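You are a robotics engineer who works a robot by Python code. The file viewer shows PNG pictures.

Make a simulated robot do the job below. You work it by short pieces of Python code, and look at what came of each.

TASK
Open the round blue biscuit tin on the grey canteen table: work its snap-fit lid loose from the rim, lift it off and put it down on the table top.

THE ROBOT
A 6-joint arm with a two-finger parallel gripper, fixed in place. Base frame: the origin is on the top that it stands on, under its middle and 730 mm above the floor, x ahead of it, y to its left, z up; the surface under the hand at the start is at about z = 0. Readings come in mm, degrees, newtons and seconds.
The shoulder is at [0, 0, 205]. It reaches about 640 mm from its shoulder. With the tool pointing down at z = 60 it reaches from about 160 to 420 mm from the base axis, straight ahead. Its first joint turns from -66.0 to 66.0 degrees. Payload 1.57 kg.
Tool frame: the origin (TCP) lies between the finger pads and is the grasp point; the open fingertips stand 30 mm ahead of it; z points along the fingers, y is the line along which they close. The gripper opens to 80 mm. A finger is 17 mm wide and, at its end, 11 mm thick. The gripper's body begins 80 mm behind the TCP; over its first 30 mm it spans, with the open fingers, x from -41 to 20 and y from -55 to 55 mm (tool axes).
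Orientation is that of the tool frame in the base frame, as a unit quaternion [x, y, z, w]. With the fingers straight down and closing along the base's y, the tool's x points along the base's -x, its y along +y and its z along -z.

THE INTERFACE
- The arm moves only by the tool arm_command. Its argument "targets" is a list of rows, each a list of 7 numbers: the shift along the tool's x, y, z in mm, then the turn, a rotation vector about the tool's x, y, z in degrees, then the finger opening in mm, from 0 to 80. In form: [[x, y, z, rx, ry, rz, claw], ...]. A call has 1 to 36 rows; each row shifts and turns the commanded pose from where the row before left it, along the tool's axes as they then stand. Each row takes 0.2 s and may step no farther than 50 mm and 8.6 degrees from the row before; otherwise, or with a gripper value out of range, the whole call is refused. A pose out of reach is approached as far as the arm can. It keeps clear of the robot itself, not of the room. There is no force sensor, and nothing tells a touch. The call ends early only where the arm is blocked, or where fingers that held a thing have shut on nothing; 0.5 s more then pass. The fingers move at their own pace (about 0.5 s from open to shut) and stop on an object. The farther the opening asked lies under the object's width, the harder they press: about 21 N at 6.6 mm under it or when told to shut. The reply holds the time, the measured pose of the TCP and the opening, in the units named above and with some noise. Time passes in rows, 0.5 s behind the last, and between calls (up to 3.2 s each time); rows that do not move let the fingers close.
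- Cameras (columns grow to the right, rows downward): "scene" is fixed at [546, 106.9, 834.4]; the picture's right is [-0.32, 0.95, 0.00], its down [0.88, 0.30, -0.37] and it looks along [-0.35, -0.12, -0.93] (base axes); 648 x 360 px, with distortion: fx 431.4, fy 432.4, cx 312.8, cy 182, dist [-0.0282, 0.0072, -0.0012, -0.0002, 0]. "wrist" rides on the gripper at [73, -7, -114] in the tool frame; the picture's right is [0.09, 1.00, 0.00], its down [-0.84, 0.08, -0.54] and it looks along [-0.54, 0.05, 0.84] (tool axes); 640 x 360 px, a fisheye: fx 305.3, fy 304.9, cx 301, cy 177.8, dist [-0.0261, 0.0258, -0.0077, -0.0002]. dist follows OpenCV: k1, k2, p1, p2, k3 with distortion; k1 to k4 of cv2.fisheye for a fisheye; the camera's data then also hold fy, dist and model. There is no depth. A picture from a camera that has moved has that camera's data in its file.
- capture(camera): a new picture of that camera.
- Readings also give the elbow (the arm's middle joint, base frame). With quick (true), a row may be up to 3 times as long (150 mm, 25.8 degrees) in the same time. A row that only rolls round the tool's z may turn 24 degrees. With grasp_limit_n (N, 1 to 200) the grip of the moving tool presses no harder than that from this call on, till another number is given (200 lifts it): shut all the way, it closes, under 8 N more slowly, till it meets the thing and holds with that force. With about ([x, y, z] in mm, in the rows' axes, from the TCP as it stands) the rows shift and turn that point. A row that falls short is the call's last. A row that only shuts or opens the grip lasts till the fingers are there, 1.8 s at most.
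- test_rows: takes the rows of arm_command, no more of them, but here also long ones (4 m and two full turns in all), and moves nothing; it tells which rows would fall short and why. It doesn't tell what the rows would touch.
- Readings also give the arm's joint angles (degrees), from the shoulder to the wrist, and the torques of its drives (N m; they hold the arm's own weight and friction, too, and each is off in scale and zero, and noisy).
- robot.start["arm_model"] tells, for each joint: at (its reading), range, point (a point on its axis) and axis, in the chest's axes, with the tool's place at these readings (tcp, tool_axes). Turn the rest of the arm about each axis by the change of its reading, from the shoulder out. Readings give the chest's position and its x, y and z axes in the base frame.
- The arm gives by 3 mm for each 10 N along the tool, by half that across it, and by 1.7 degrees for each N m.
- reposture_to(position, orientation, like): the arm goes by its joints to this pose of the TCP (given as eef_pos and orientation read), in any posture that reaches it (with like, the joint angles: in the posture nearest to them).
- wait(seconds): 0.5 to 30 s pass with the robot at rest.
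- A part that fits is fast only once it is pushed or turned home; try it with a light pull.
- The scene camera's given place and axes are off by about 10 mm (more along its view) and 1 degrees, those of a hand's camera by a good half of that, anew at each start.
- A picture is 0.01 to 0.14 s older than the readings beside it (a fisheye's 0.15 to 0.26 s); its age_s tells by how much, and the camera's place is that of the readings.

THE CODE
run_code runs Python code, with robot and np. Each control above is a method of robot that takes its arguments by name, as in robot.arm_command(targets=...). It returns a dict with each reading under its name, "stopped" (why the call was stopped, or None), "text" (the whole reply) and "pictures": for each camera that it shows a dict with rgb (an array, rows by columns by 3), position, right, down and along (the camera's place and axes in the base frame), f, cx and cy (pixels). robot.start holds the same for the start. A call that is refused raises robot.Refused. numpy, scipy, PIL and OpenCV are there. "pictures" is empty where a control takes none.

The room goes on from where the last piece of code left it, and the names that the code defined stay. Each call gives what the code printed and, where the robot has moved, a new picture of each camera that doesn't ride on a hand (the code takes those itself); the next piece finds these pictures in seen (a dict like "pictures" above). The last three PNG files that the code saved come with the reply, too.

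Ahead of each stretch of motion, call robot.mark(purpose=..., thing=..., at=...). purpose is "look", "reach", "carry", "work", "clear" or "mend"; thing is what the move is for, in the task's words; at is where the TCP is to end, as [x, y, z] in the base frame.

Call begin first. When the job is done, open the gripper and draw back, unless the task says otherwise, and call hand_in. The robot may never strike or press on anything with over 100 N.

Request:
begin()

```text
The code runs in /workdir/runs/start0.
clock: 0.0
eef_pos: [273.6, -56.7, 241.8]
orientation: [0.001, 1.0, -0.001, 0.001]
opening: 80.0
joint angles: [3.5, 16.3, 0.0, 69.1, -0.1, 94.5, -3.4]
joint torques: [0.05, -3.19, 0.2, -2.97, -0.46, -0.02, -0.02]
elbow: [86.6, -5.9, 415.1]
chest position: [0.4, -0.8, 205.2]
chest axes: [[1.0, 0.0, 0.0], [0.0, 1.0, 0.0], [0.0, 0.0, 1.0]]
at 0 s; pictures: scene
```

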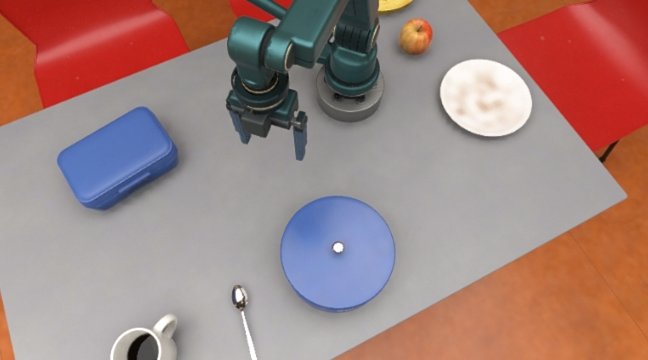

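```python
import cv2
from PIL import Image
print({k:v for k,v in robot.start.items() if k!='pictures'})
s=robot.capture(camera='scene'); w=robot.capture(camera='wrist')
S=s['pictures']['scene']; W=w['pictures']['wrist']
for P in (S,W): print({k:v for k,v in P.items() if k!='rgb'})
Image.fromarray(S['rgb']).resize((1296,720),Image.LANCZOS).save('s.png')
Image.fromarray(W['rgb']).resize((1280,720),Image.LANCZOS).save('w.png')
Image.fromarray(S['rgb'][180:330,260:420]).resize((1120,1050),Image.LANCZOS).save('sc.png')
```

```text
{'stopped': None, 'text': 'clock: 0.0\neef_pos: [273.6, -56.7, 241.8]\norientation: [0.001, 1.0, -0.001, 0.001]\nopening: 80.0\njoint angles: [3.5, 16.3, 0.0, 69.1, -0.1, 94.5, -3.4]\njoint torques: [0.05, -3.19, 0.2, -2.97, -0.46, -0.02, -0.02]\nelbow: [86.6, -5.9, 415.1]\nchest position: [0.4, -0.8, 205.2]\nchest axes: [[1.0, 0.0, 0.0], [0.0, 1.0, 0.0], [0.0, 0.0, 1.0]]', 'clock': 0.0, 'eef_pos': [273.6, -56.7, 241.8], 'orientation': [0.001, 1.0, -0.001, 0.001], 'opening': 80.0, 'joint angles': [3.5, 16.3, 0.0, 69.1, -0.1, 94.5, -3.4], 'joint torques': [0.05, -3.19, 0.2, -2.97, -0.46, -0.02, -0.02], 'elbow': [86.6, -5.9, 415.1], 'chest position': [0.4, -0.8, 205.2], 'chest axes': [[1.0, 0.0, 0.0], [0.0, 1.0, 0.0], [0.0, 0.0, 1.0]], 'arm_model': {'at': [3.46, 16.29, 0.0, 69.12, -0.11, 94.53, -3.41], 'range': [[-64.0, 64.0], [-84.0, 118.0], [0.0, 0.0], [2.0, 147.0], [-164.0, 164.0], [-115.0, 115.0], [-172.0, 172.0]], 'point': [[0.0, 0.0, -105.0], [0.0, 0.0, 0.0], [19.1, -1.2, 65.3], [86.0, -5.2, 211.1], [145.6, -8.8, 239.5], [273.9, -57.1, 250.0], [274.0, -57.2, 191.0]], 'axis': [[0.0, 0.0, -1.0], [0.0604, 0.9982, 0.0], [0.0, 0.0, 0.0], [0.0604, 0.9982, 0.0], [0.995, -0.0602, 0.0799], [0.0605, 0.9982, -0.0019], [0.0008, -0.002, -1.0]], 'slides': [False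, False, False, False, False, False, False], 'tcp': [274.1, -57.5, 36.0], 'tool_axes': [[-1.0, 0.001, -0.0008], [0.001, 1.0, -0.002], [0.0008, -0.002, -1.0]]}}
{'position': array([546. , 106.9, 834.4]), 'right': array([-0.3246,  0.9458,  0.    ]), 'down': array([ 0.8784,  0.3015, -0.3708]), 'along': array([-0.3507, -0.1204, -0.9287]), 'f': 431.4, 'cx': 312.8, 'cy': 182.0, 'fy': 432.4, 'dist': array([-0.0282,  0.0072, -0.0012, -0.0002,  0.    ]), 'model': 'radial', 'age_s': 0.016}
{'position': array([200.2, -64.1, 355. ]), 'right': array([-0.0904,  0.9959, -0.0039]), 'down': array([0.8353, 0.0779, 0.5442]), 'along': array([ 0.5422,  0.046 , -0.8389]), 'f': 305.3, 'cx': 301.0, 'cy': 177.8, 'fy': 304.9, 'dist': array([-0.0261,  0.0258, -0.0077, -0.0002]), 'model': 'fisheye', 'age_s': 0.249}
at 0 s; pictures: s.png, w.png, sc.png
```

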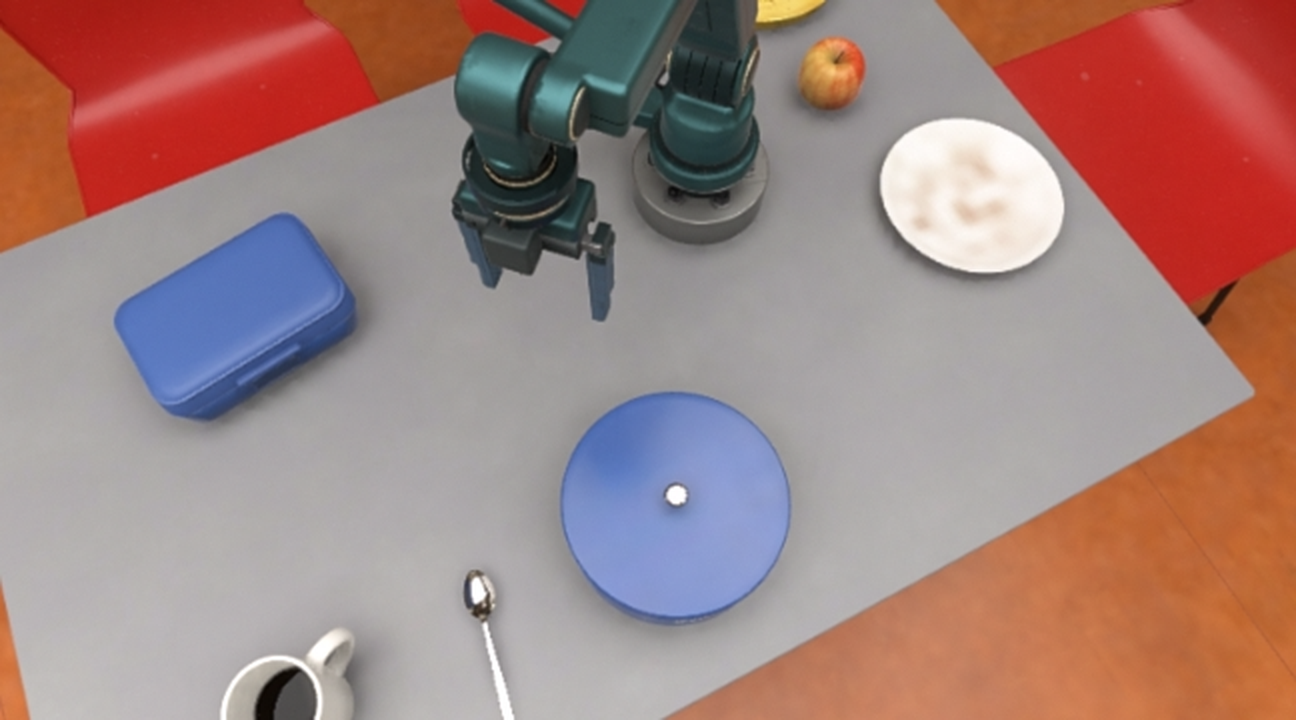

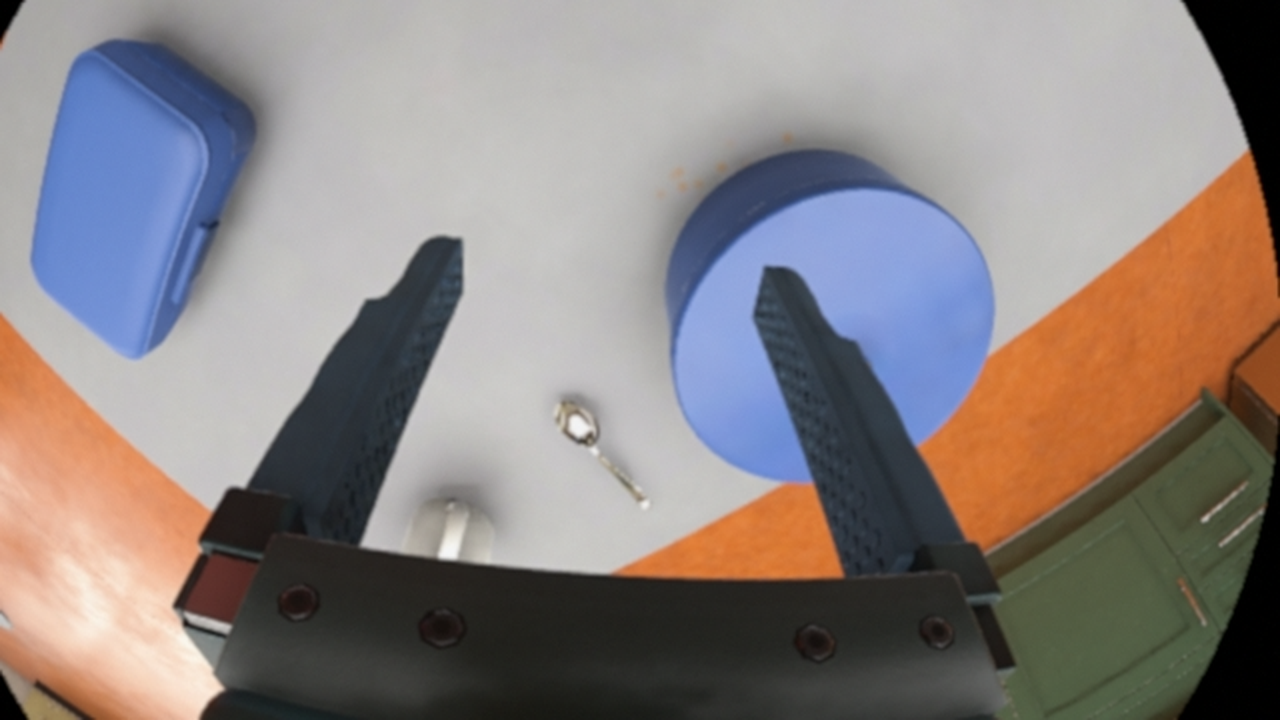

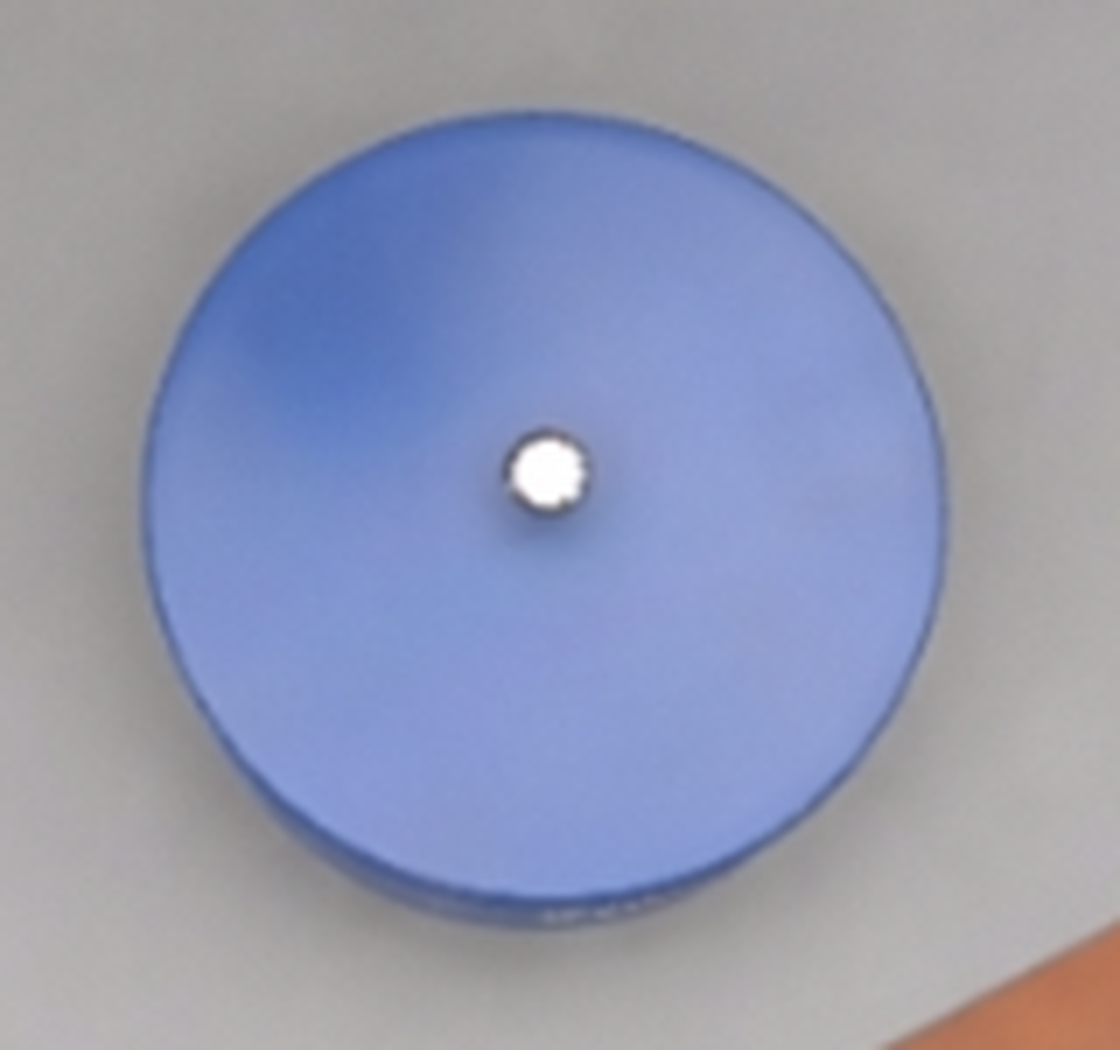

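```python
from scipy.spatial.transform import Rotation as Rot
from scipy.optimize import least_squares
from scipy.ndimage import map_coordinates
def KD(P): return np.array([[P['f'],0,P['cx']],[0,P['fy'],P['cy']],[0,0,1.]]),np.array(P['dist'],float)
def Rm(P): return np.array([P['right'],P['down'],P['along']])
def ray(P,uv):
    K,D=KD(P); uv=np.array(uv,float).reshape(-1,1,2)
    n=(cv2.fisheye.undistortPoints(uv,K,D) if P['model']=='fisheye' else cv2.undistortPoints(uv,K,D)).reshape(-1,2)
    d=np.c_[n,np.ones(len(n))]@Rm(P); return d/np.linalg.norm(d,axis=1)[:,None]
def onz(P,uv,z):
    d=ray(P,uv); return P['position']+d*((z-P['position'][2])/d[:,2])[:,None]
def proj(P,X):
    K,D=KD(P); c=(np.array(X,float).reshape(-1,3)-P['position'])@Rm(P).T
    f=cv2.fisheye.projectPoints if P['model']=='fisheye' else cv2.projectPoints
    return f(c.reshape(-1,1,3),np.zeros(3),np.zeros(3),K,D)[0].reshape(-1,2)
sp=np.array([(540,110),(143,500),(947,510),(545,900),(260,228),(830,230),(250,780),(820,800)])/7+[260,180]-0.5
wp=np.array([(860,189),(790,203),(720,256),(680,320),(674,370),(700,440),(760,477),(930,436),(975,385),(995,310),(975,245),(920,198)])/2-0.5
def circ(p):
    A=np.c_[2*p[:,:2],np.ones(len(p))]; b=(p[:,:2]**2).sum(1); x=np.linalg.lstsq(A,b,rcond=None)[0]
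    r=np.sqrt(x[2]+x[0]**2+x[1]**2); return x[:2].round(1),round(r,1),np.std(np.linalg.norm(p[:,:2]-x[:2],axis=1)).round(2)
for z in (50,60,70,80,90,100,110):
    print(z,circ(onz(S,sp,z)),circ(onz(W,wp,z)), onz(S,[(260+548/7-.5,180+472/7-.5)],z+20).round(1))
wb=np.array([(680,235),(720,188),(770,158),(820,149),(860,157)])/2-.5
print(onz(W,wb,0),circ(onz(W,wb,0)))
print('table',onz(S,[(627,196),(332,359),(468,0),(0,126),(12,359)],0).round())
print('spoon',onz(S,[(239.5,297)],5),onz(W,[(288.5,211)],5))
print('plate',onz(S,[(440,95),(490,136),(532,102),(460,126)],15).round())
print('box',onz(S,[(178,158),(103,209)],0).round())
print('base',onz(S,[(350,121),(317,95),(383,95)],0).round())
```

```text
50 (array([361.3,  91.4]), np.float64(105.8), np.float64(0.82)) (array([383.5, 105.9]), np.float64(111.4), np.float64(0.85)) [[361.6  91.2  70. ]]
60 (array([363.7,  91.6]), np.float64(104.5), np.float64(0.81)) (array([377.5, 100.3]), np.float64(107.7), np.float64(0.82)) [[364.   91.4  80. ]]
70 (array([366. ,  91.8]), np.float64(103.1), np.float64(0.8)) (array([371.5,  94.8]), np.float64(104.1), np.float64(0.79)) [[366.5  91.6  90. ]]
80 (array([368.4,  92. ]), np.float64(101.8), np.float64(0.79)) (array([365.5,  89.2]), np.float64(100.4), np.float64(0.76)) [[368.9  91.8 100. ]]
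90 (array([370.7,  92.2]), np.float64(100.4), np.float64(0.77)) (array([359.4,  83.6]), np.float64(96.8), np.float64(0.74)) [[371.3  92.  110. ]]
100 (array([373.1,  92.4]), np.float64(99.1), np.float64(0.76)) (array([353.4,  78. ]), np.float64(93.1), np.float64(0.71)) [[373.7  92.2 120. ]]
110 (array([375.5,  92.6]), np.float64(97.7), np.float64(0.75)) (array([347.4,  72.5]), np.float64(89.5), np.float64(0.68)) [[376.1  92.4 130. ]]
[[334.92936072  -4.95302511   0.        ]
 [301.15056165  15.15646201   0.        ]
 [277.6813398   42.86618531   0.        ]
 [266.67108886  73.61621597   0.        ]
 [266.8384053  101.48493929   0.        ]] (array([365.7,  90.4]), np.float64(99.8), np.float64(0.48))
table [[  49.  628.   -0.]
 [ 543.  143.    0.]
 [-363.  209.    0.]
 [ 331. -703.    0.]
 [ 735. -405.    0.]]
spoon [[496.87848564 -55.42233019   5.        ]] [[486.47240459 -58.01400762   5.        ]]
plate [[ -53.  201.   15.]
 [  13.  326.   15.]
 [-102.  400.   15.]
 [  10.  260.   15.]]
box [[ 272. -291.    0.]
 [ 426. -388.    0.]]
base [[ 67.  29.   0.]
 [ 28. -61.   0.]
 [-21.  81.   0.]]
at 0 s; pictures: none, as the robot has not moved
```

```python
cmd={'p':np.array(robot.start['eef_pos'],float),'R':Rot.from_quat(robot.start['orientation']),'g':80.}
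DOWN=Rot.from_quat([0,1,0,0])
def rows_for(poses):
    p,R=cmd['p'].copy(),cmd['R']; rows=[]
    for q,Q,g in poses:
        rows.append([*R.inv().apply(q-p),*(R.inv()*Q).as_rotvec(degrees=True),g]); p,R=q,Q
    return [[float(v) for v in r] for r in rows]
def line(p,R=None,g=None,n=6,ease=True):
    p=np.array(p,float); R=cmd['R'] if R is None else R; g=cmd['g'] if g is None else g
    rv=(cmd['R'].inv()*R).as_rotvec(); out=[]
    for i in range(1,n+1):
        t=i/n; t=t*t*(3-2*t) if ease else t
        out.append((cmd['p']+(p-cmd['p'])*t,cmd['R']*Rot.from_rotvec(rv*t),cmd['g']+(g-cmd['g'])*t))
    return out
def show(r): print(r['clock'],r['eef_pos'],r['orientation'],'open',r['opening'],'tq',r['joint torques'],'stopped',r['stopped'])
def run(poses,**k):
    r=robot.arm_command(targets=rows_for(poses),**k)
    cmd['p'],cmd['R'],cmd['g']=poses[-1]; show(r); return r
def wpic(name='w.png'):
    P=robot.capture(camera='wrist')['pictures']['wrist']
    Image.fromarray(P['rgb']).resize((1280,720),Image.LANCZOS).save(name); return P
robot.mark(purpose='reach',thing='knob of the biscuit tin lid',at=[362,91,160])
r=run(line([362,91,160],DOWN,56,n=8))
W1=wpic()
```

```text
2.2 [362.5, 90.4, 157.3] [0.001, 1.0, 0.0, 0.001] open 57.1 tq [0.17, -4.67, 0.15, -3.2, -0.37, -0.15, -0.01] stopped None
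at 2 s; pictures: scene, w.png
```

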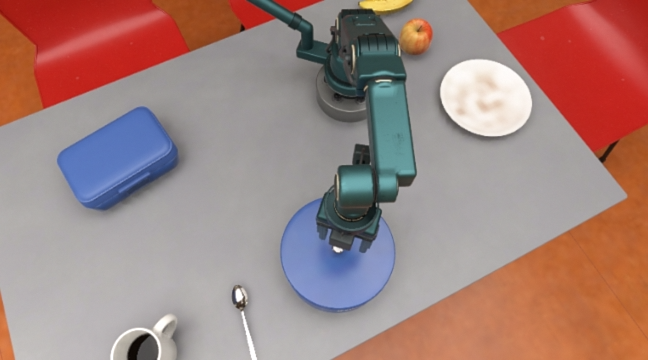

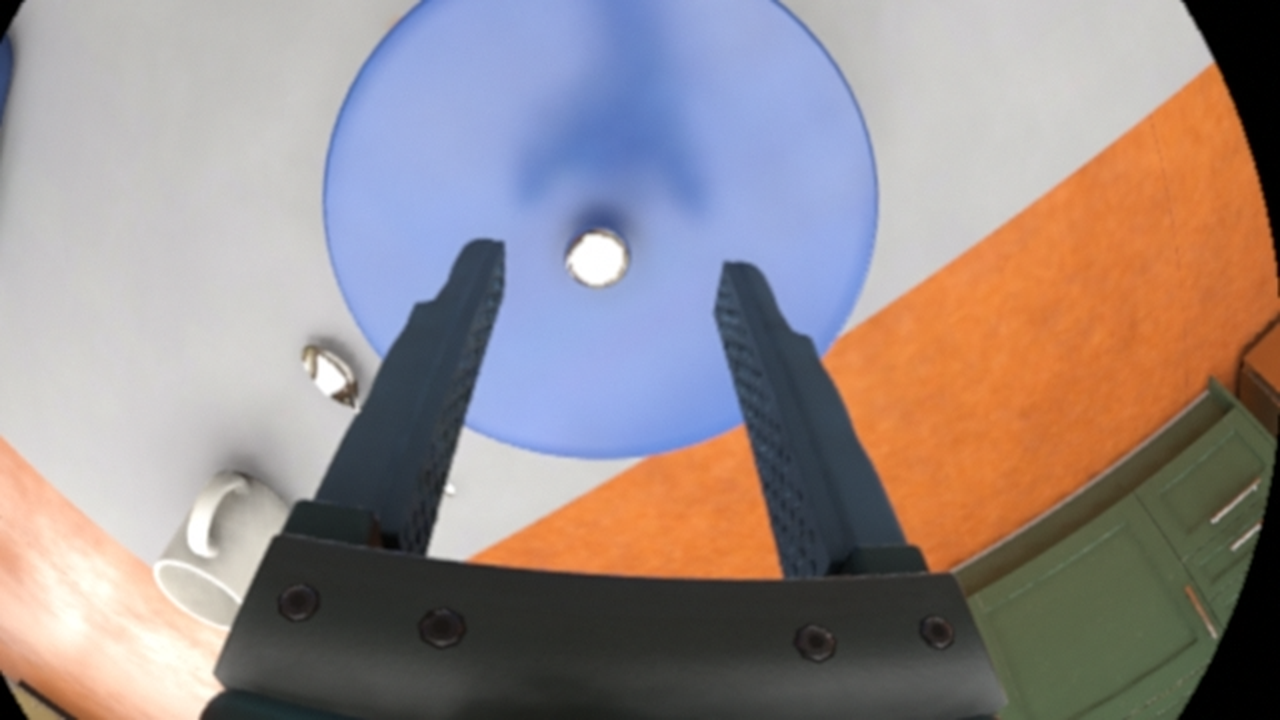

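```python
print({k:v for k,v in W1.items() if k!='rgb'})
def edgepts(P,c,r,z,angs,span=7):
    im=P['rgb'].astype(float); b=(im[...,2]-im[...,0])/(im.sum(2)+1); out=[]
    for a in np.radians(angs):
        u=np.array([np.cos(a),np.sin(a),0]); X=np.array([c[0],c[1],z])
        p0=proj(P,X+r*u)[0]; d=proj(P,X+(r+3)*u)[0]-p0; d/=np.linalg.norm(d)
        t=np.arange(-span,span,.1); q=p0+t[:,None]*d
        if q.min()<1 or q[:,1].max()>358: continue
        v=map_coordinates(b,[q[:,1],q[:,0]],order=1); L=map_coordinates(im.sum(2),[q[:,1],q[:,0]],order=1)
        if L.min()<250 or v[0]<0.06 or v[-1]>0.03: continue
        th=(v[:10].mean()+v[-10:].mean())/2; i=np.where(v>th)[0][-1]; out.append(q[i])
    return np.array(out)
e1=edgepts(W1,(367,91),102,76,np.arange(0,360,4),10); es=edgepts(S,(367.5,92),102,76,np.arange(70,310,4),5)
print(len(e1),len(es))
for z in (65,70,73,76,79,82,85):
    print(z,circ(onz(S,es,z)),circ(onz(W,wp,z)),circ(onz(W1,e1,z)))
kn=np.array([(598,258),(566,258),(630,258)])/2-.5
for z in (76,85,90,95,100,105):
    k=onz(W1,kn,z); print(z,k[0].round(1),np.linalg.norm(k[1]-k[2]).round(1))
# fingertips
tp=np.array(r['eef_pos']); 
for sy in (-1,1):
    print(proj(W1,[tp+[dx,sy*28.5,-30] for dx in (-8.5,0,8.5)])*2+1)
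Image.fromarray(W1['rgb'][80:180,220:400]).resize((1260,700),Image.BICUBIC).save('wc.png')
Image.fromarray(seen['scene']['rgb'][180:330,260:420]).resize((1120,1050),Image.LANCZOS).save('sc.png')
```

```text
{'position': array([288. ,  83.7, 272. ]), 'right': array([-8.95e-02,  9.96e-01,  8.00e-04]), 'down': array([0.8382, 0.0749, 0.5402]), 'along': array([ 0.538 ,  0.0491, -0.8415]), 'f': 305.3, 'cx': 301.0, 'cy': 177.8, 'fy': 304.9, 'dist': array([-0.0261,  0.0258, -0.0077, -0.0002]), 'model': 'fisheye', 'age_s': 0.242}
57 60
65 (array([365.4,  91.9]), np.float64(104.3), np.float64(0.3)) (array([374.5,  97.5]), np.float64(105.9), np.float64(0.8)) (array([370.6,  90.7]), np.float64(107.4), np.float64(1.72))
70 (array([366.6,  92. ]), np.float64(103.6), np.float64(0.29)) (array([371.5,  94.8]), np.float64(104.1), np.float64(0.79)) (array([368.6,  90.5]), np.float64(104.8), np.float64(1.68))
73 (array([367.3,  92. ]), np.float64(103.2), np.float64(0.29)) (array([369.7,  93.1]), np.float64(103.0), np.float64(0.78)) (array([367.4,  90.4]), np.float64(103.2), np.float64(1.65))
76 (array([368. ,  92.1]), np.float64(102.8), np.float64(0.29)) (array([367.9,  91.4]), np.float64(101.9), np.float64(0.77)) (array([366.2,  90.3]), np.float64(101.7), np.float64(1.63))
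79 (array([368.7,  92.1]), np.float64(102.4), np.float64(0.29)) (array([366.1,  89.7]), np.float64(100.8), np.float64(0.77)) (array([365. ,  90.2]), np.float64(100.1), np.float64(1.6))
82 (array([369.4,  92.2]), np.float64(102.0), np.float64(0.29)) (array([364.3,  88.1]), np.float64(99.7), np.float64(0.76)) (array([363.8,  90.1]), np.float64(98.6), np.float64(1.58))
85 (array([370.1,  92.3]), np.float64(101.6), np.float64(0.29)) (array([362.4,  86.4]), np.float64(98.6), np.float64(0.75)) (array([362.6,  90. ]), np.float64(97.0), np.float64(1.55))
76 [372.7  89.7  76. ] 22.3
85 [368.8  89.5  85. ] 21.3
90 [366.7  89.3  90. ] 20.7
95 [364.5  89.2  95. ] 20.2
100 [362.4  89.  100. ] 19.6
105 [360.2  88.8 105. ] 19.0
[[496.68471951 262.8923091 ]
 [496.40210133 291.76840197]
 [496.29127382 319.34025786]]
[[712.58822232 280.42691503]
 [707.20671216 308.44158054]
 [701.9286162  335.19969109]]
at 2 s; pictures: wc.png, sc.png
```

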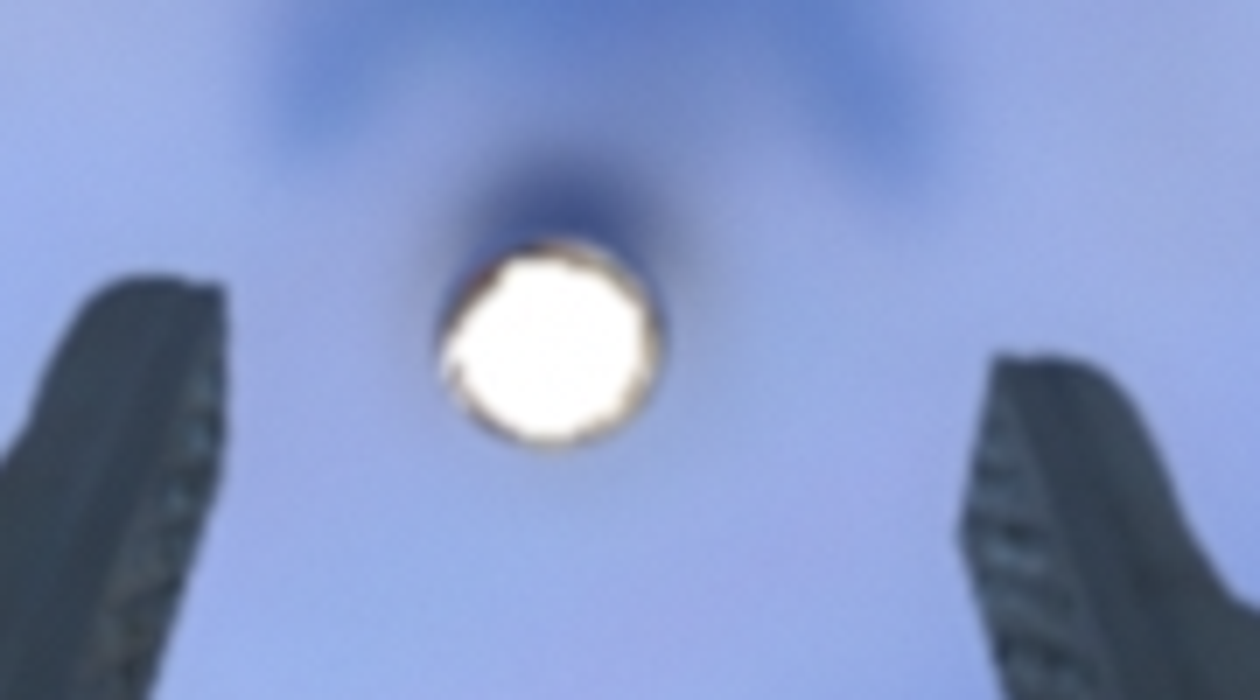

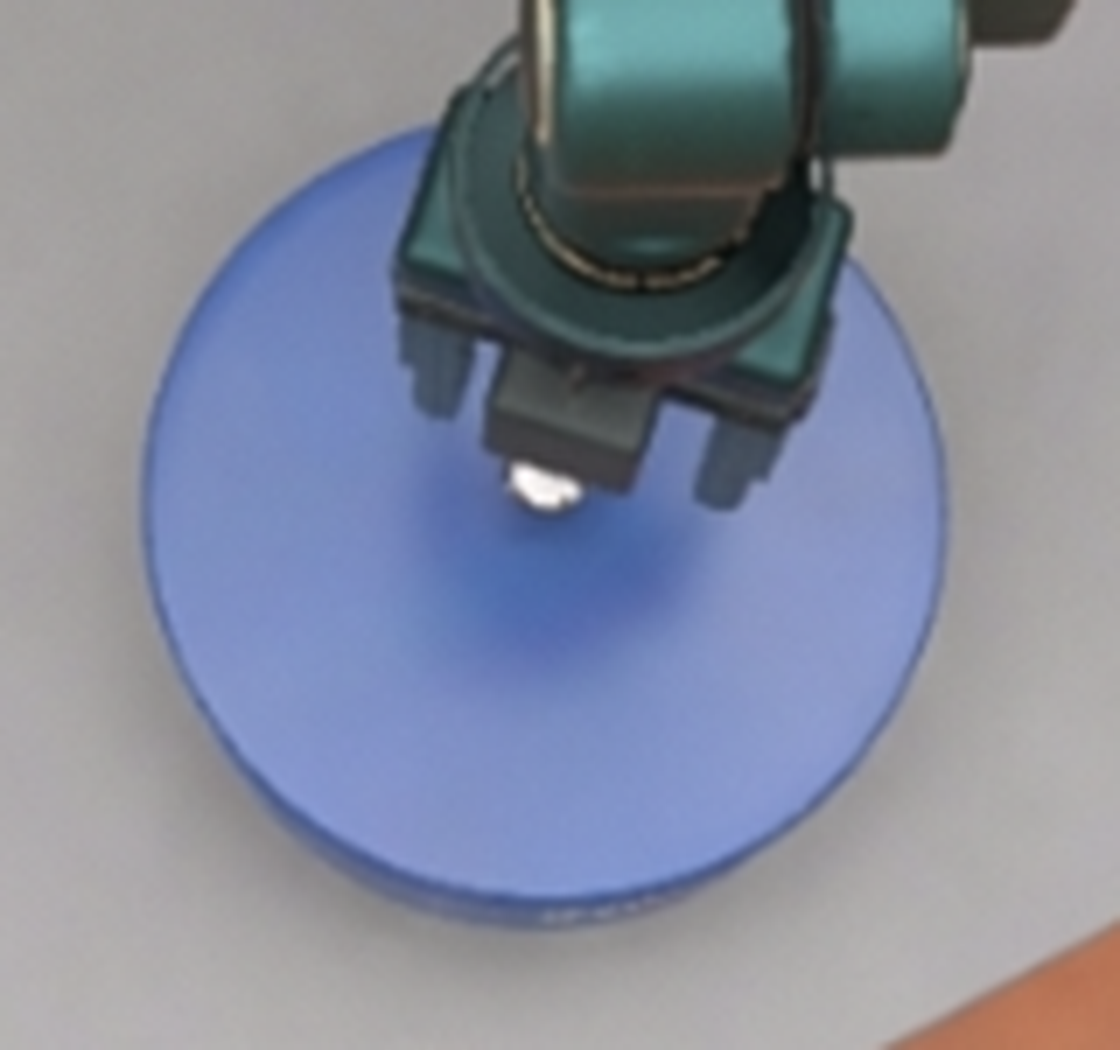

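```python
def crop(P,x0,y0,w,h,k): return np.array(Image.fromarray(P['rgb'][y0:y0+h,x0:x0+w]).resize((w*k,h*k),Image.BICUBIC))
S1=seen['scene']; r1=r
g=lambda a:(255*(a/255.)**0.6).astype(np.uint8)
Image.fromarray(g(np.vstack([crop(W,200,105,220,70,6),crop(W1,200,105,220,70,6)]))).save('a.png')
Image.fromarray(g(np.vstack([crop(S,220,105,100,60,10),crop(S1,300,205,100,60,10)]))).save('b.png')
for P,rr,o in ((S,robot.start,(220,105)),(S1,r1,(300,205))):
    t=np.array(rr['eef_pos']); h=rr['opening']/2
    print(((proj(P,[t+[8.5,y,-30] for y in (-h-11,-h,h,h+11)])+.5-o)*10).round())
print(robot.capture(camera='scene')['text'])
```

```text
[[207. 368.]
 [270. 387.]
 [736. 534.]
 [802. 554.]]
[[156. 321.]
 [218. 342.]
 [543. 450.]
 [606. 472.]]
taken
at 2 s; pictures: a.png, b.png
```

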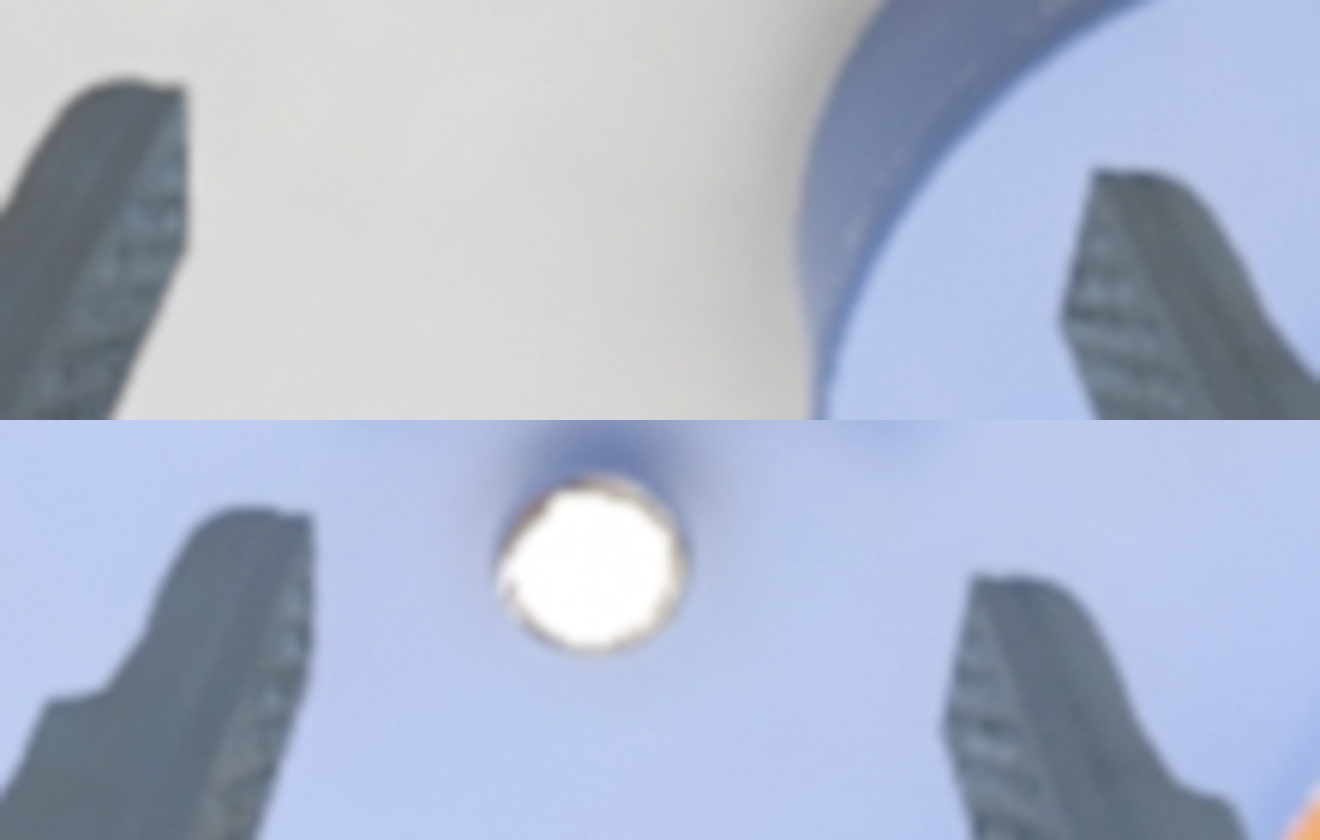

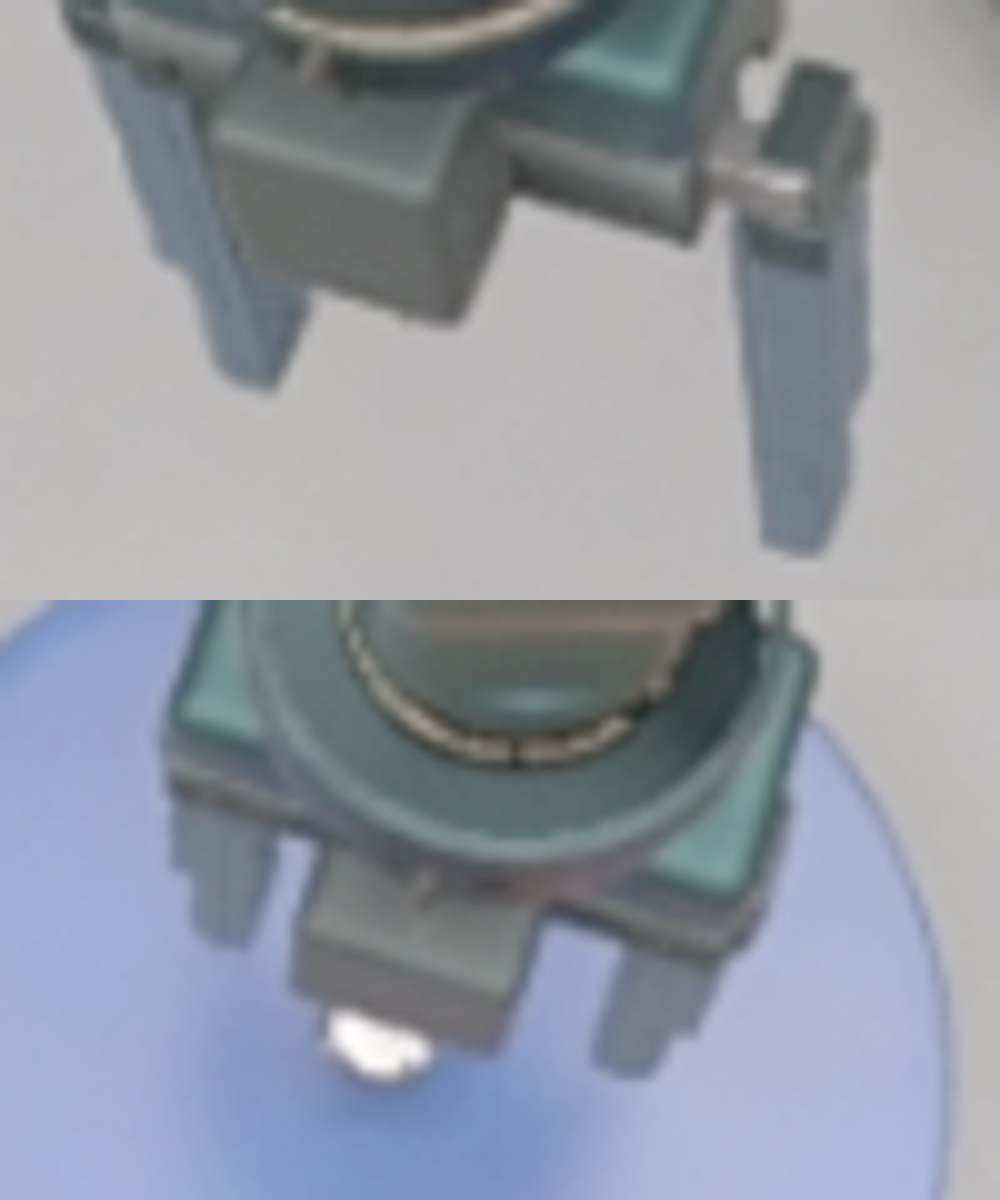

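```python
def adj(P,d):
    Q=dict(P); R=Rm(P); Q['position']=P['position']+d[:3]@R
    R2=Rot.from_rotvec(d[3:6],degrees=True).as_matrix()@R
    Q['right'],Q['down'],Q['along']=R2; return Q
def toolpt(rr,v): return np.array(rr['eef_pos'])+Rot.from_quat(rr['orientation']).apply(v)
r0=robot.start
fw0=np.array([(187,86),(188,250),(1094,166),(1058,320)])/6+[200,105]-.5
fw1=np.array([(313,93),(312,255),(973,155),(941,312)])/6+[200,105]-.5
fs0=np.array([(275,394),(762,546)])/10+[220,105]-.5
fs1=np.array([(248,351),(590,466)])/10+[300,205]-.5
q=onz(W1,e1,76); c,rr_,_=circ(q); e1g=e1[abs(np.linalg.norm(q[:,:2]-c,axis=1)-rr_)<2]; print(len(e1g),circ(onz(W1,e1g,76)))
ks=np.array([(260+547/7-.5,180+473/7-.5)]); kw=np.array([(593/6+199.5,146/6+104.5)])
sb=np.array([(545,929),(440,919),(650,917)])/7+[260,180]-.5
def res(x):
    ds,dw=x[:6],x[6:12]; cx,cy,z,R,kz,Rb,hw,ex=x[12:20]
    s,w0,w1=adj(S,ds),adj(W,dw),adj(W1,dw); o=[]
    o+=[ds[:3]/[6,6,10],ds[3:]/.7,dw[:3]/[4,4,5],dw[3:]/.45,[(hw-8.5)/.7,ex/.7,(R-Rb-1.5)/1.5]]
    for P,e,sg in ((s,es,1.5),(w0,wp,1.2),(w1,e1g,1.0)):
        o.append((np.linalg.norm(onz(P,e,z)[:,:2]-[cx,cy],axis=1)-R)/sg)
    o.append((np.linalg.norm(onz(w0,wb,0)[:,:2]-[cx,cy],axis=1)-Rb)/2)
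    o.append((np.linalg.norm(onz(s,sb,0)[:,:2]-[cx,cy],axis=1)-Rb)/2)
    for P,rr,f,h in ((w0,r0,fw0,40),(w1,r1,fw1,28.5)):
        h+=ex; o.append(((proj(P,toolpt(rr,[(hw,-h,30),(-hw,-h,30),(hw,h,30),(-hw,h,30)]))-f)/1.2).ravel())
    for rr,f,h in ((r0,fs0,40),(r1,fs1,28.5)):
        h+=ex; o.append(((proj(s,toolpt(rr,[(-hw,-h,30),(-hw,h,30)]))-f)/.8).ravel())
    o.append((proj(s,[cx,cy,kz])-ks).ravel()/.4); o.append((proj(w1,[cx,cy,kz])-kw).ravel()/.7)
    o.append((onz(s,[(239.5,297)],4)-onz(w0,[(288,211)],4))[0,:2]/3)
    return np.concatenate([np.ravel(a) for a in o])
f=least_squares(res,np.r_[np.zeros(12),367,91,76,102,92,100,8.5,0])
print(f.x.round(2),f.cost); print(np.sqrt(np.diag(np.linalg.inv(f.jac.T@f.jac))).round(2))
DS,DW=f.x[:6],f.x[6:12]
```

```text
53 (array([365.6,  89.9]), np.float64(101.3), np.float64(0.22))
[-2.4200e+00 -1.3800e+00  8.2100e+00  1.0000e-02  8.0000e-02 -3.6000e-01
 -9.6000e-01  6.0800e+00 -2.8100e+00 -1.0000e-01  3.3000e-01  5.4000e-01
  3.6869e+02  8.7060e+01  8.2530e+01  1.0080e+02  9.9720e+01  9.9160e+01
  8.2100e+00  9.7000e-01] 18.90496074778691
[4.3  4.19 2.74 0.33 0.34 0.28 0.51 0.69 1.14 0.22 0.14 0.17 0.62 0.34
 1.21 0.37 1.55 0.77 0.24 0.29]
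at 2 s; pictures: none, as the robot has not moved
```

```python
robot.mark(purpose='reach',thing='knob of the biscuit tin lid',at=[368.5,87,117])
r2=run(line([368.5,87.3,119],DOWN,38,n=6))
W2=wpic()
w2=adj(W2,DW)
print(W2['position'],proj(w2,[368.7,87.06,99.7])*2+1)
Image.fromarray(g(crop(W2,220,100,180,100,7))).save('a.png')
```

```text
3.8 [367.7, 87.6, 119.9] [0.001, 1.0, 0.0, 0.001] open 39.0 tq [0.03, -3.92, 0.26, -1.79, -0.39, -0.3, 0.02] stopped None
[293.9  78.9 232.8] [[615.89347758 299.60774182]]
at 4 s; pictures: scene, w.png, a.png
```

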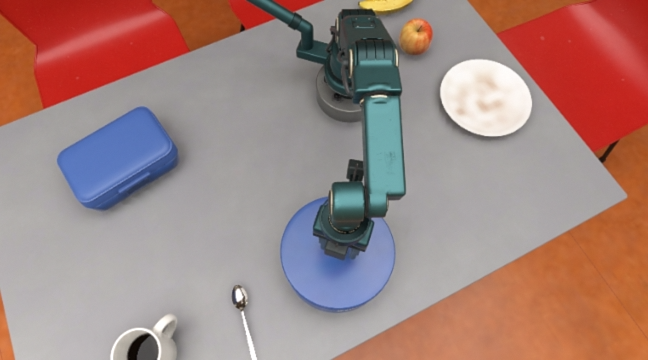

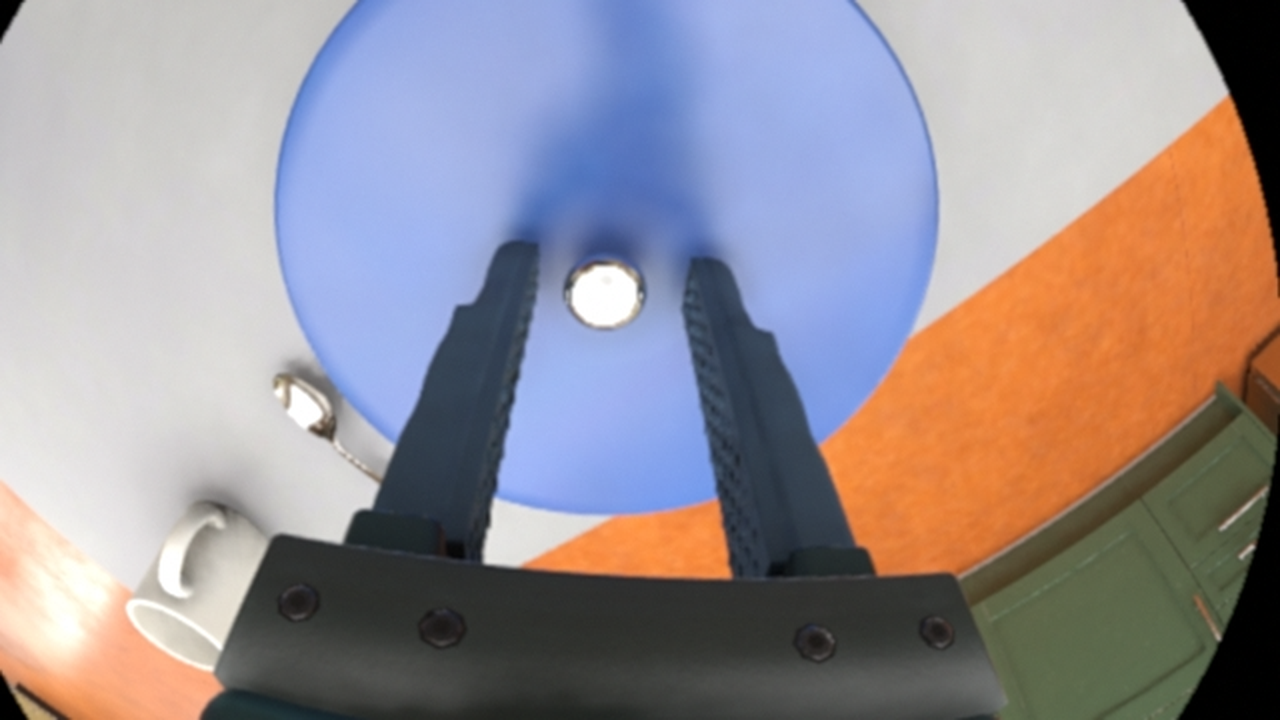

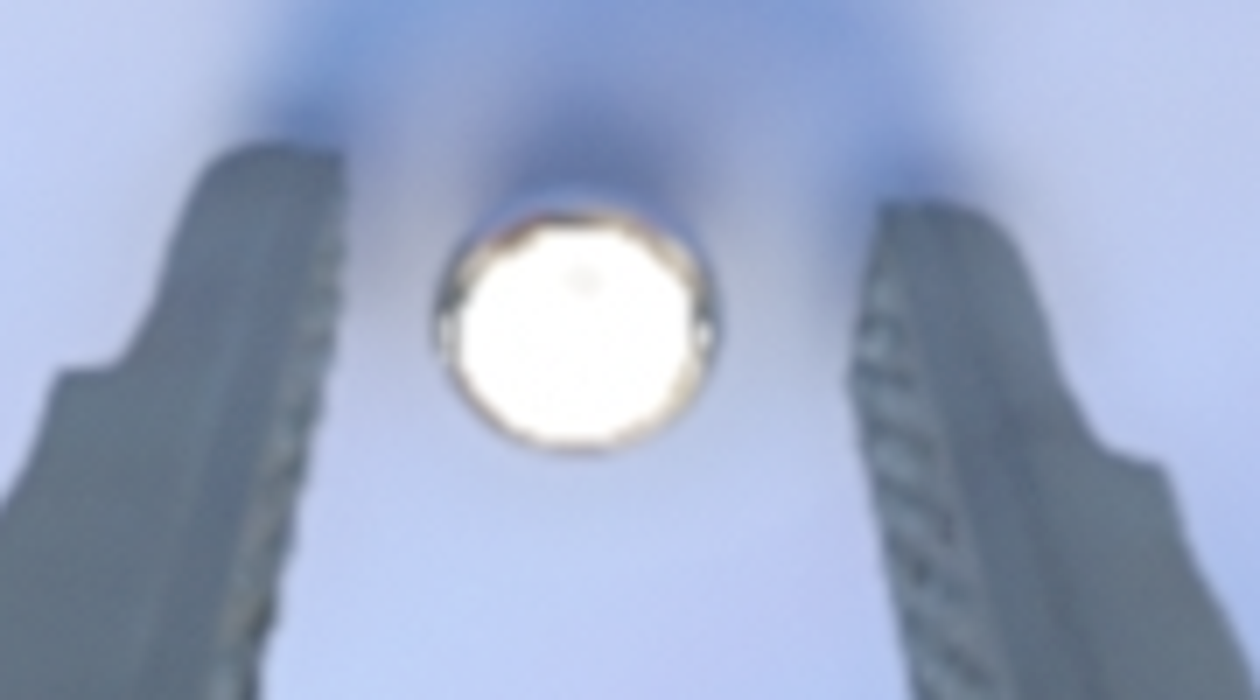

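```python
e2=edgepts(w2,(368.7,87),100.8,82.5,np.arange(0,360,4),12)
q=onz(w2,e2,82.5); c,rr_,_=circ(q); e2g=e2[abs(np.linalg.norm(q[:,:2]-c,axis=1)-rr_)<2]
w1=adj(W1,DW)
for z in (76,79,82.5,86,89): print(z,circ(onz(w2,e2g,z)),circ(onz(w1,e1g,z)))
k2=np.array([(578,322),(432,322),(724,322)])/7+[220,100]-.5
k1=np.array([(593,146),(496,146),(691,146)])/6+[200,105]-.5
for z in (88,92,96,100,104):
    a=onz(w2,k2,z); b=onz(w1,k1,z); print(z,a[0].round(1),np.linalg.norm(a[1]-a[2]).round(1),b[0].round(1),np.linalg.norm(b[1]-b[2]).round(1))
for i in range(4):
    c=robot.capture(camera='wrist'); print(c['pictures']['wrist']['position'],c['pictures']['wrist']['along'],list(c.keys()))
```

```text
76 (array([370.9,  84.5]), np.float64(105.2), np.float64(0.42)) (array([371.2,  87.3]), np.float64(104.2), np.float64(0.19))
79 (array([369.6,  84.4]), np.float64(103.2), np.float64(0.41)) (array([370. ,  87.2]), np.float64(102.6), np.float64(0.19))
82.5 (array([368. ,  84.3]), np.float64(101.0), np.float64(0.4)) (array([368.6,  87.1]), np.float64(100.8), np.float64(0.18))
86 (array([366.4,  84.1]), np.float64(98.7), np.float64(0.39)) (array([367.3,  87.1]), np.float64(99.0), np.float64(0.18))
89 (array([365.,  84.]), np.float64(96.8), np.float64(0.38)) (array([366.1,  87. ]), np.float64(97.5), np.float64(0.18))
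88 [372.7  84.6  88. ] 23.0 [373.7  87.3  88. ] 21.9
92 [370.7  84.4  92. ] 22.4 [372.   87.2  92. ] 21.5
96 [368.7  84.3  96. ] 21.8 [370.2  87.1  96. ] 21.0
100 [366.7  84.1 100. ] 21.2 [368.5  87.  100. ] 20.6
104 [364.7  83.9 104. ] 20.5 [366.8  86.9 104. ] 20.1
[293.9  78.9 232.8] [ 0.5391  0.0493 -0.8408] ['stopped', 'text', 'taken', 'pictures']
[293.9  78.9 232.8] [ 0.5391  0.0493 -0.8408] ['stopped', 'text', 'taken', 'pictures']
[293.9  78.9 232.8] [ 0.5391  0.0493 -0.8408] ['stopped', 'text', 'taken', 'pictures']
[293.9  78.9 232.8] [ 0.5391  0.0493 -0.8408] ['stopped', 'text', 'taken', 'pictures']
at 4 s; pictures: none, as the robot has not moved
```

```python
robot.mark(purpose='reach',thing='knob of the biscuit tin lid',at=[368.5,86.3,116])
P=line([368.5,86.3,116],DOWN,30,n=2,ease=False); P+= [(P[-1][0],DOWN,0.)]
r3=run(P)
W3=wpic()
```

```text
4.9 [367.3, 86.0, 119.6] [0.001, 1.0, 0.001, 0.0] open 22.8 tq [0.52, -4.7, 0.09, -2.15, -0.53, 0.15, -0.02] stopped stopped in row 3: the arm was blocked; the commanded pose is now the measured one
at 5 s; pictures: scene, w.png
```

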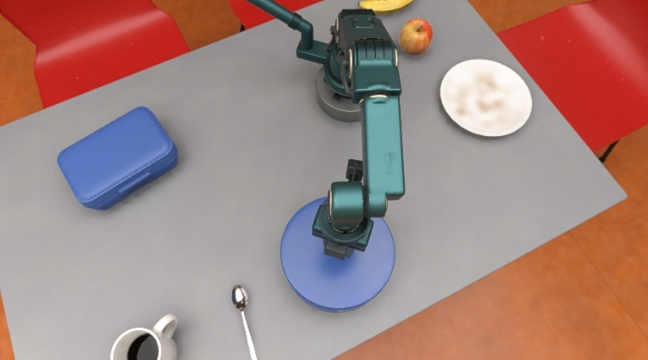

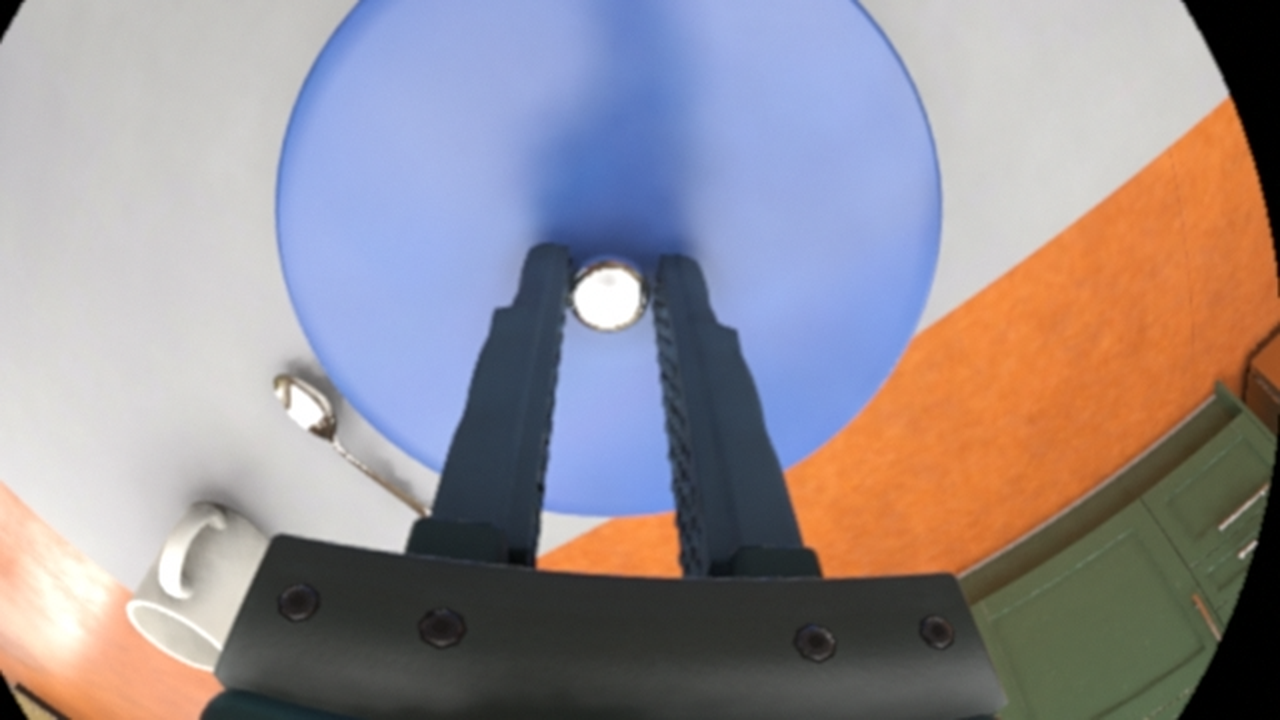

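```python
cmd['p']=np.array([367.6,86.2,119.6]); cmd['R']=DOWN; cmd['g']=0.
G=cmd['p'].copy(); S3=seen['scene']
def tilt(piv,axis,deg,n):
    out=[]
    for i in range(1,n+1):
        T=Rot.from_rotvec(np.array(axis,float)*deg*i/n,degrees=True)
        out.append((piv+T.apply(cmd['p']-piv),T*cmd['R'],0.))
    return out
P=tilt(np.array([367.6,86.2-100,80]),[1,0,0],3.5,5)
robot.mark(purpose='work',thing='snap-fit lid of the biscuit tin',at=[float(v) for v in P[-1][0].round()])
r4=run(P); print(cmd['p'])
W4=wpic(); S4=robot.capture(camera='scene')['pictures']['scene']
Image.fromarray(np.hstack([crop(S3,270,190,135,135,5),crop(S4,270,190,135,135,5)])).save('a.png')
```

```text
6.5 [368.5, 83.0, 125.8] [0.001, 1.0, 0.031, 0.0] open 19.7 tq [0.41, -4.77, 0.2, -3.65, -0.37, 0.14, -0.04] stopped None
[367.6         83.59595768 125.63099197]
at 7 s; pictures: scene, w.png, a.png
```

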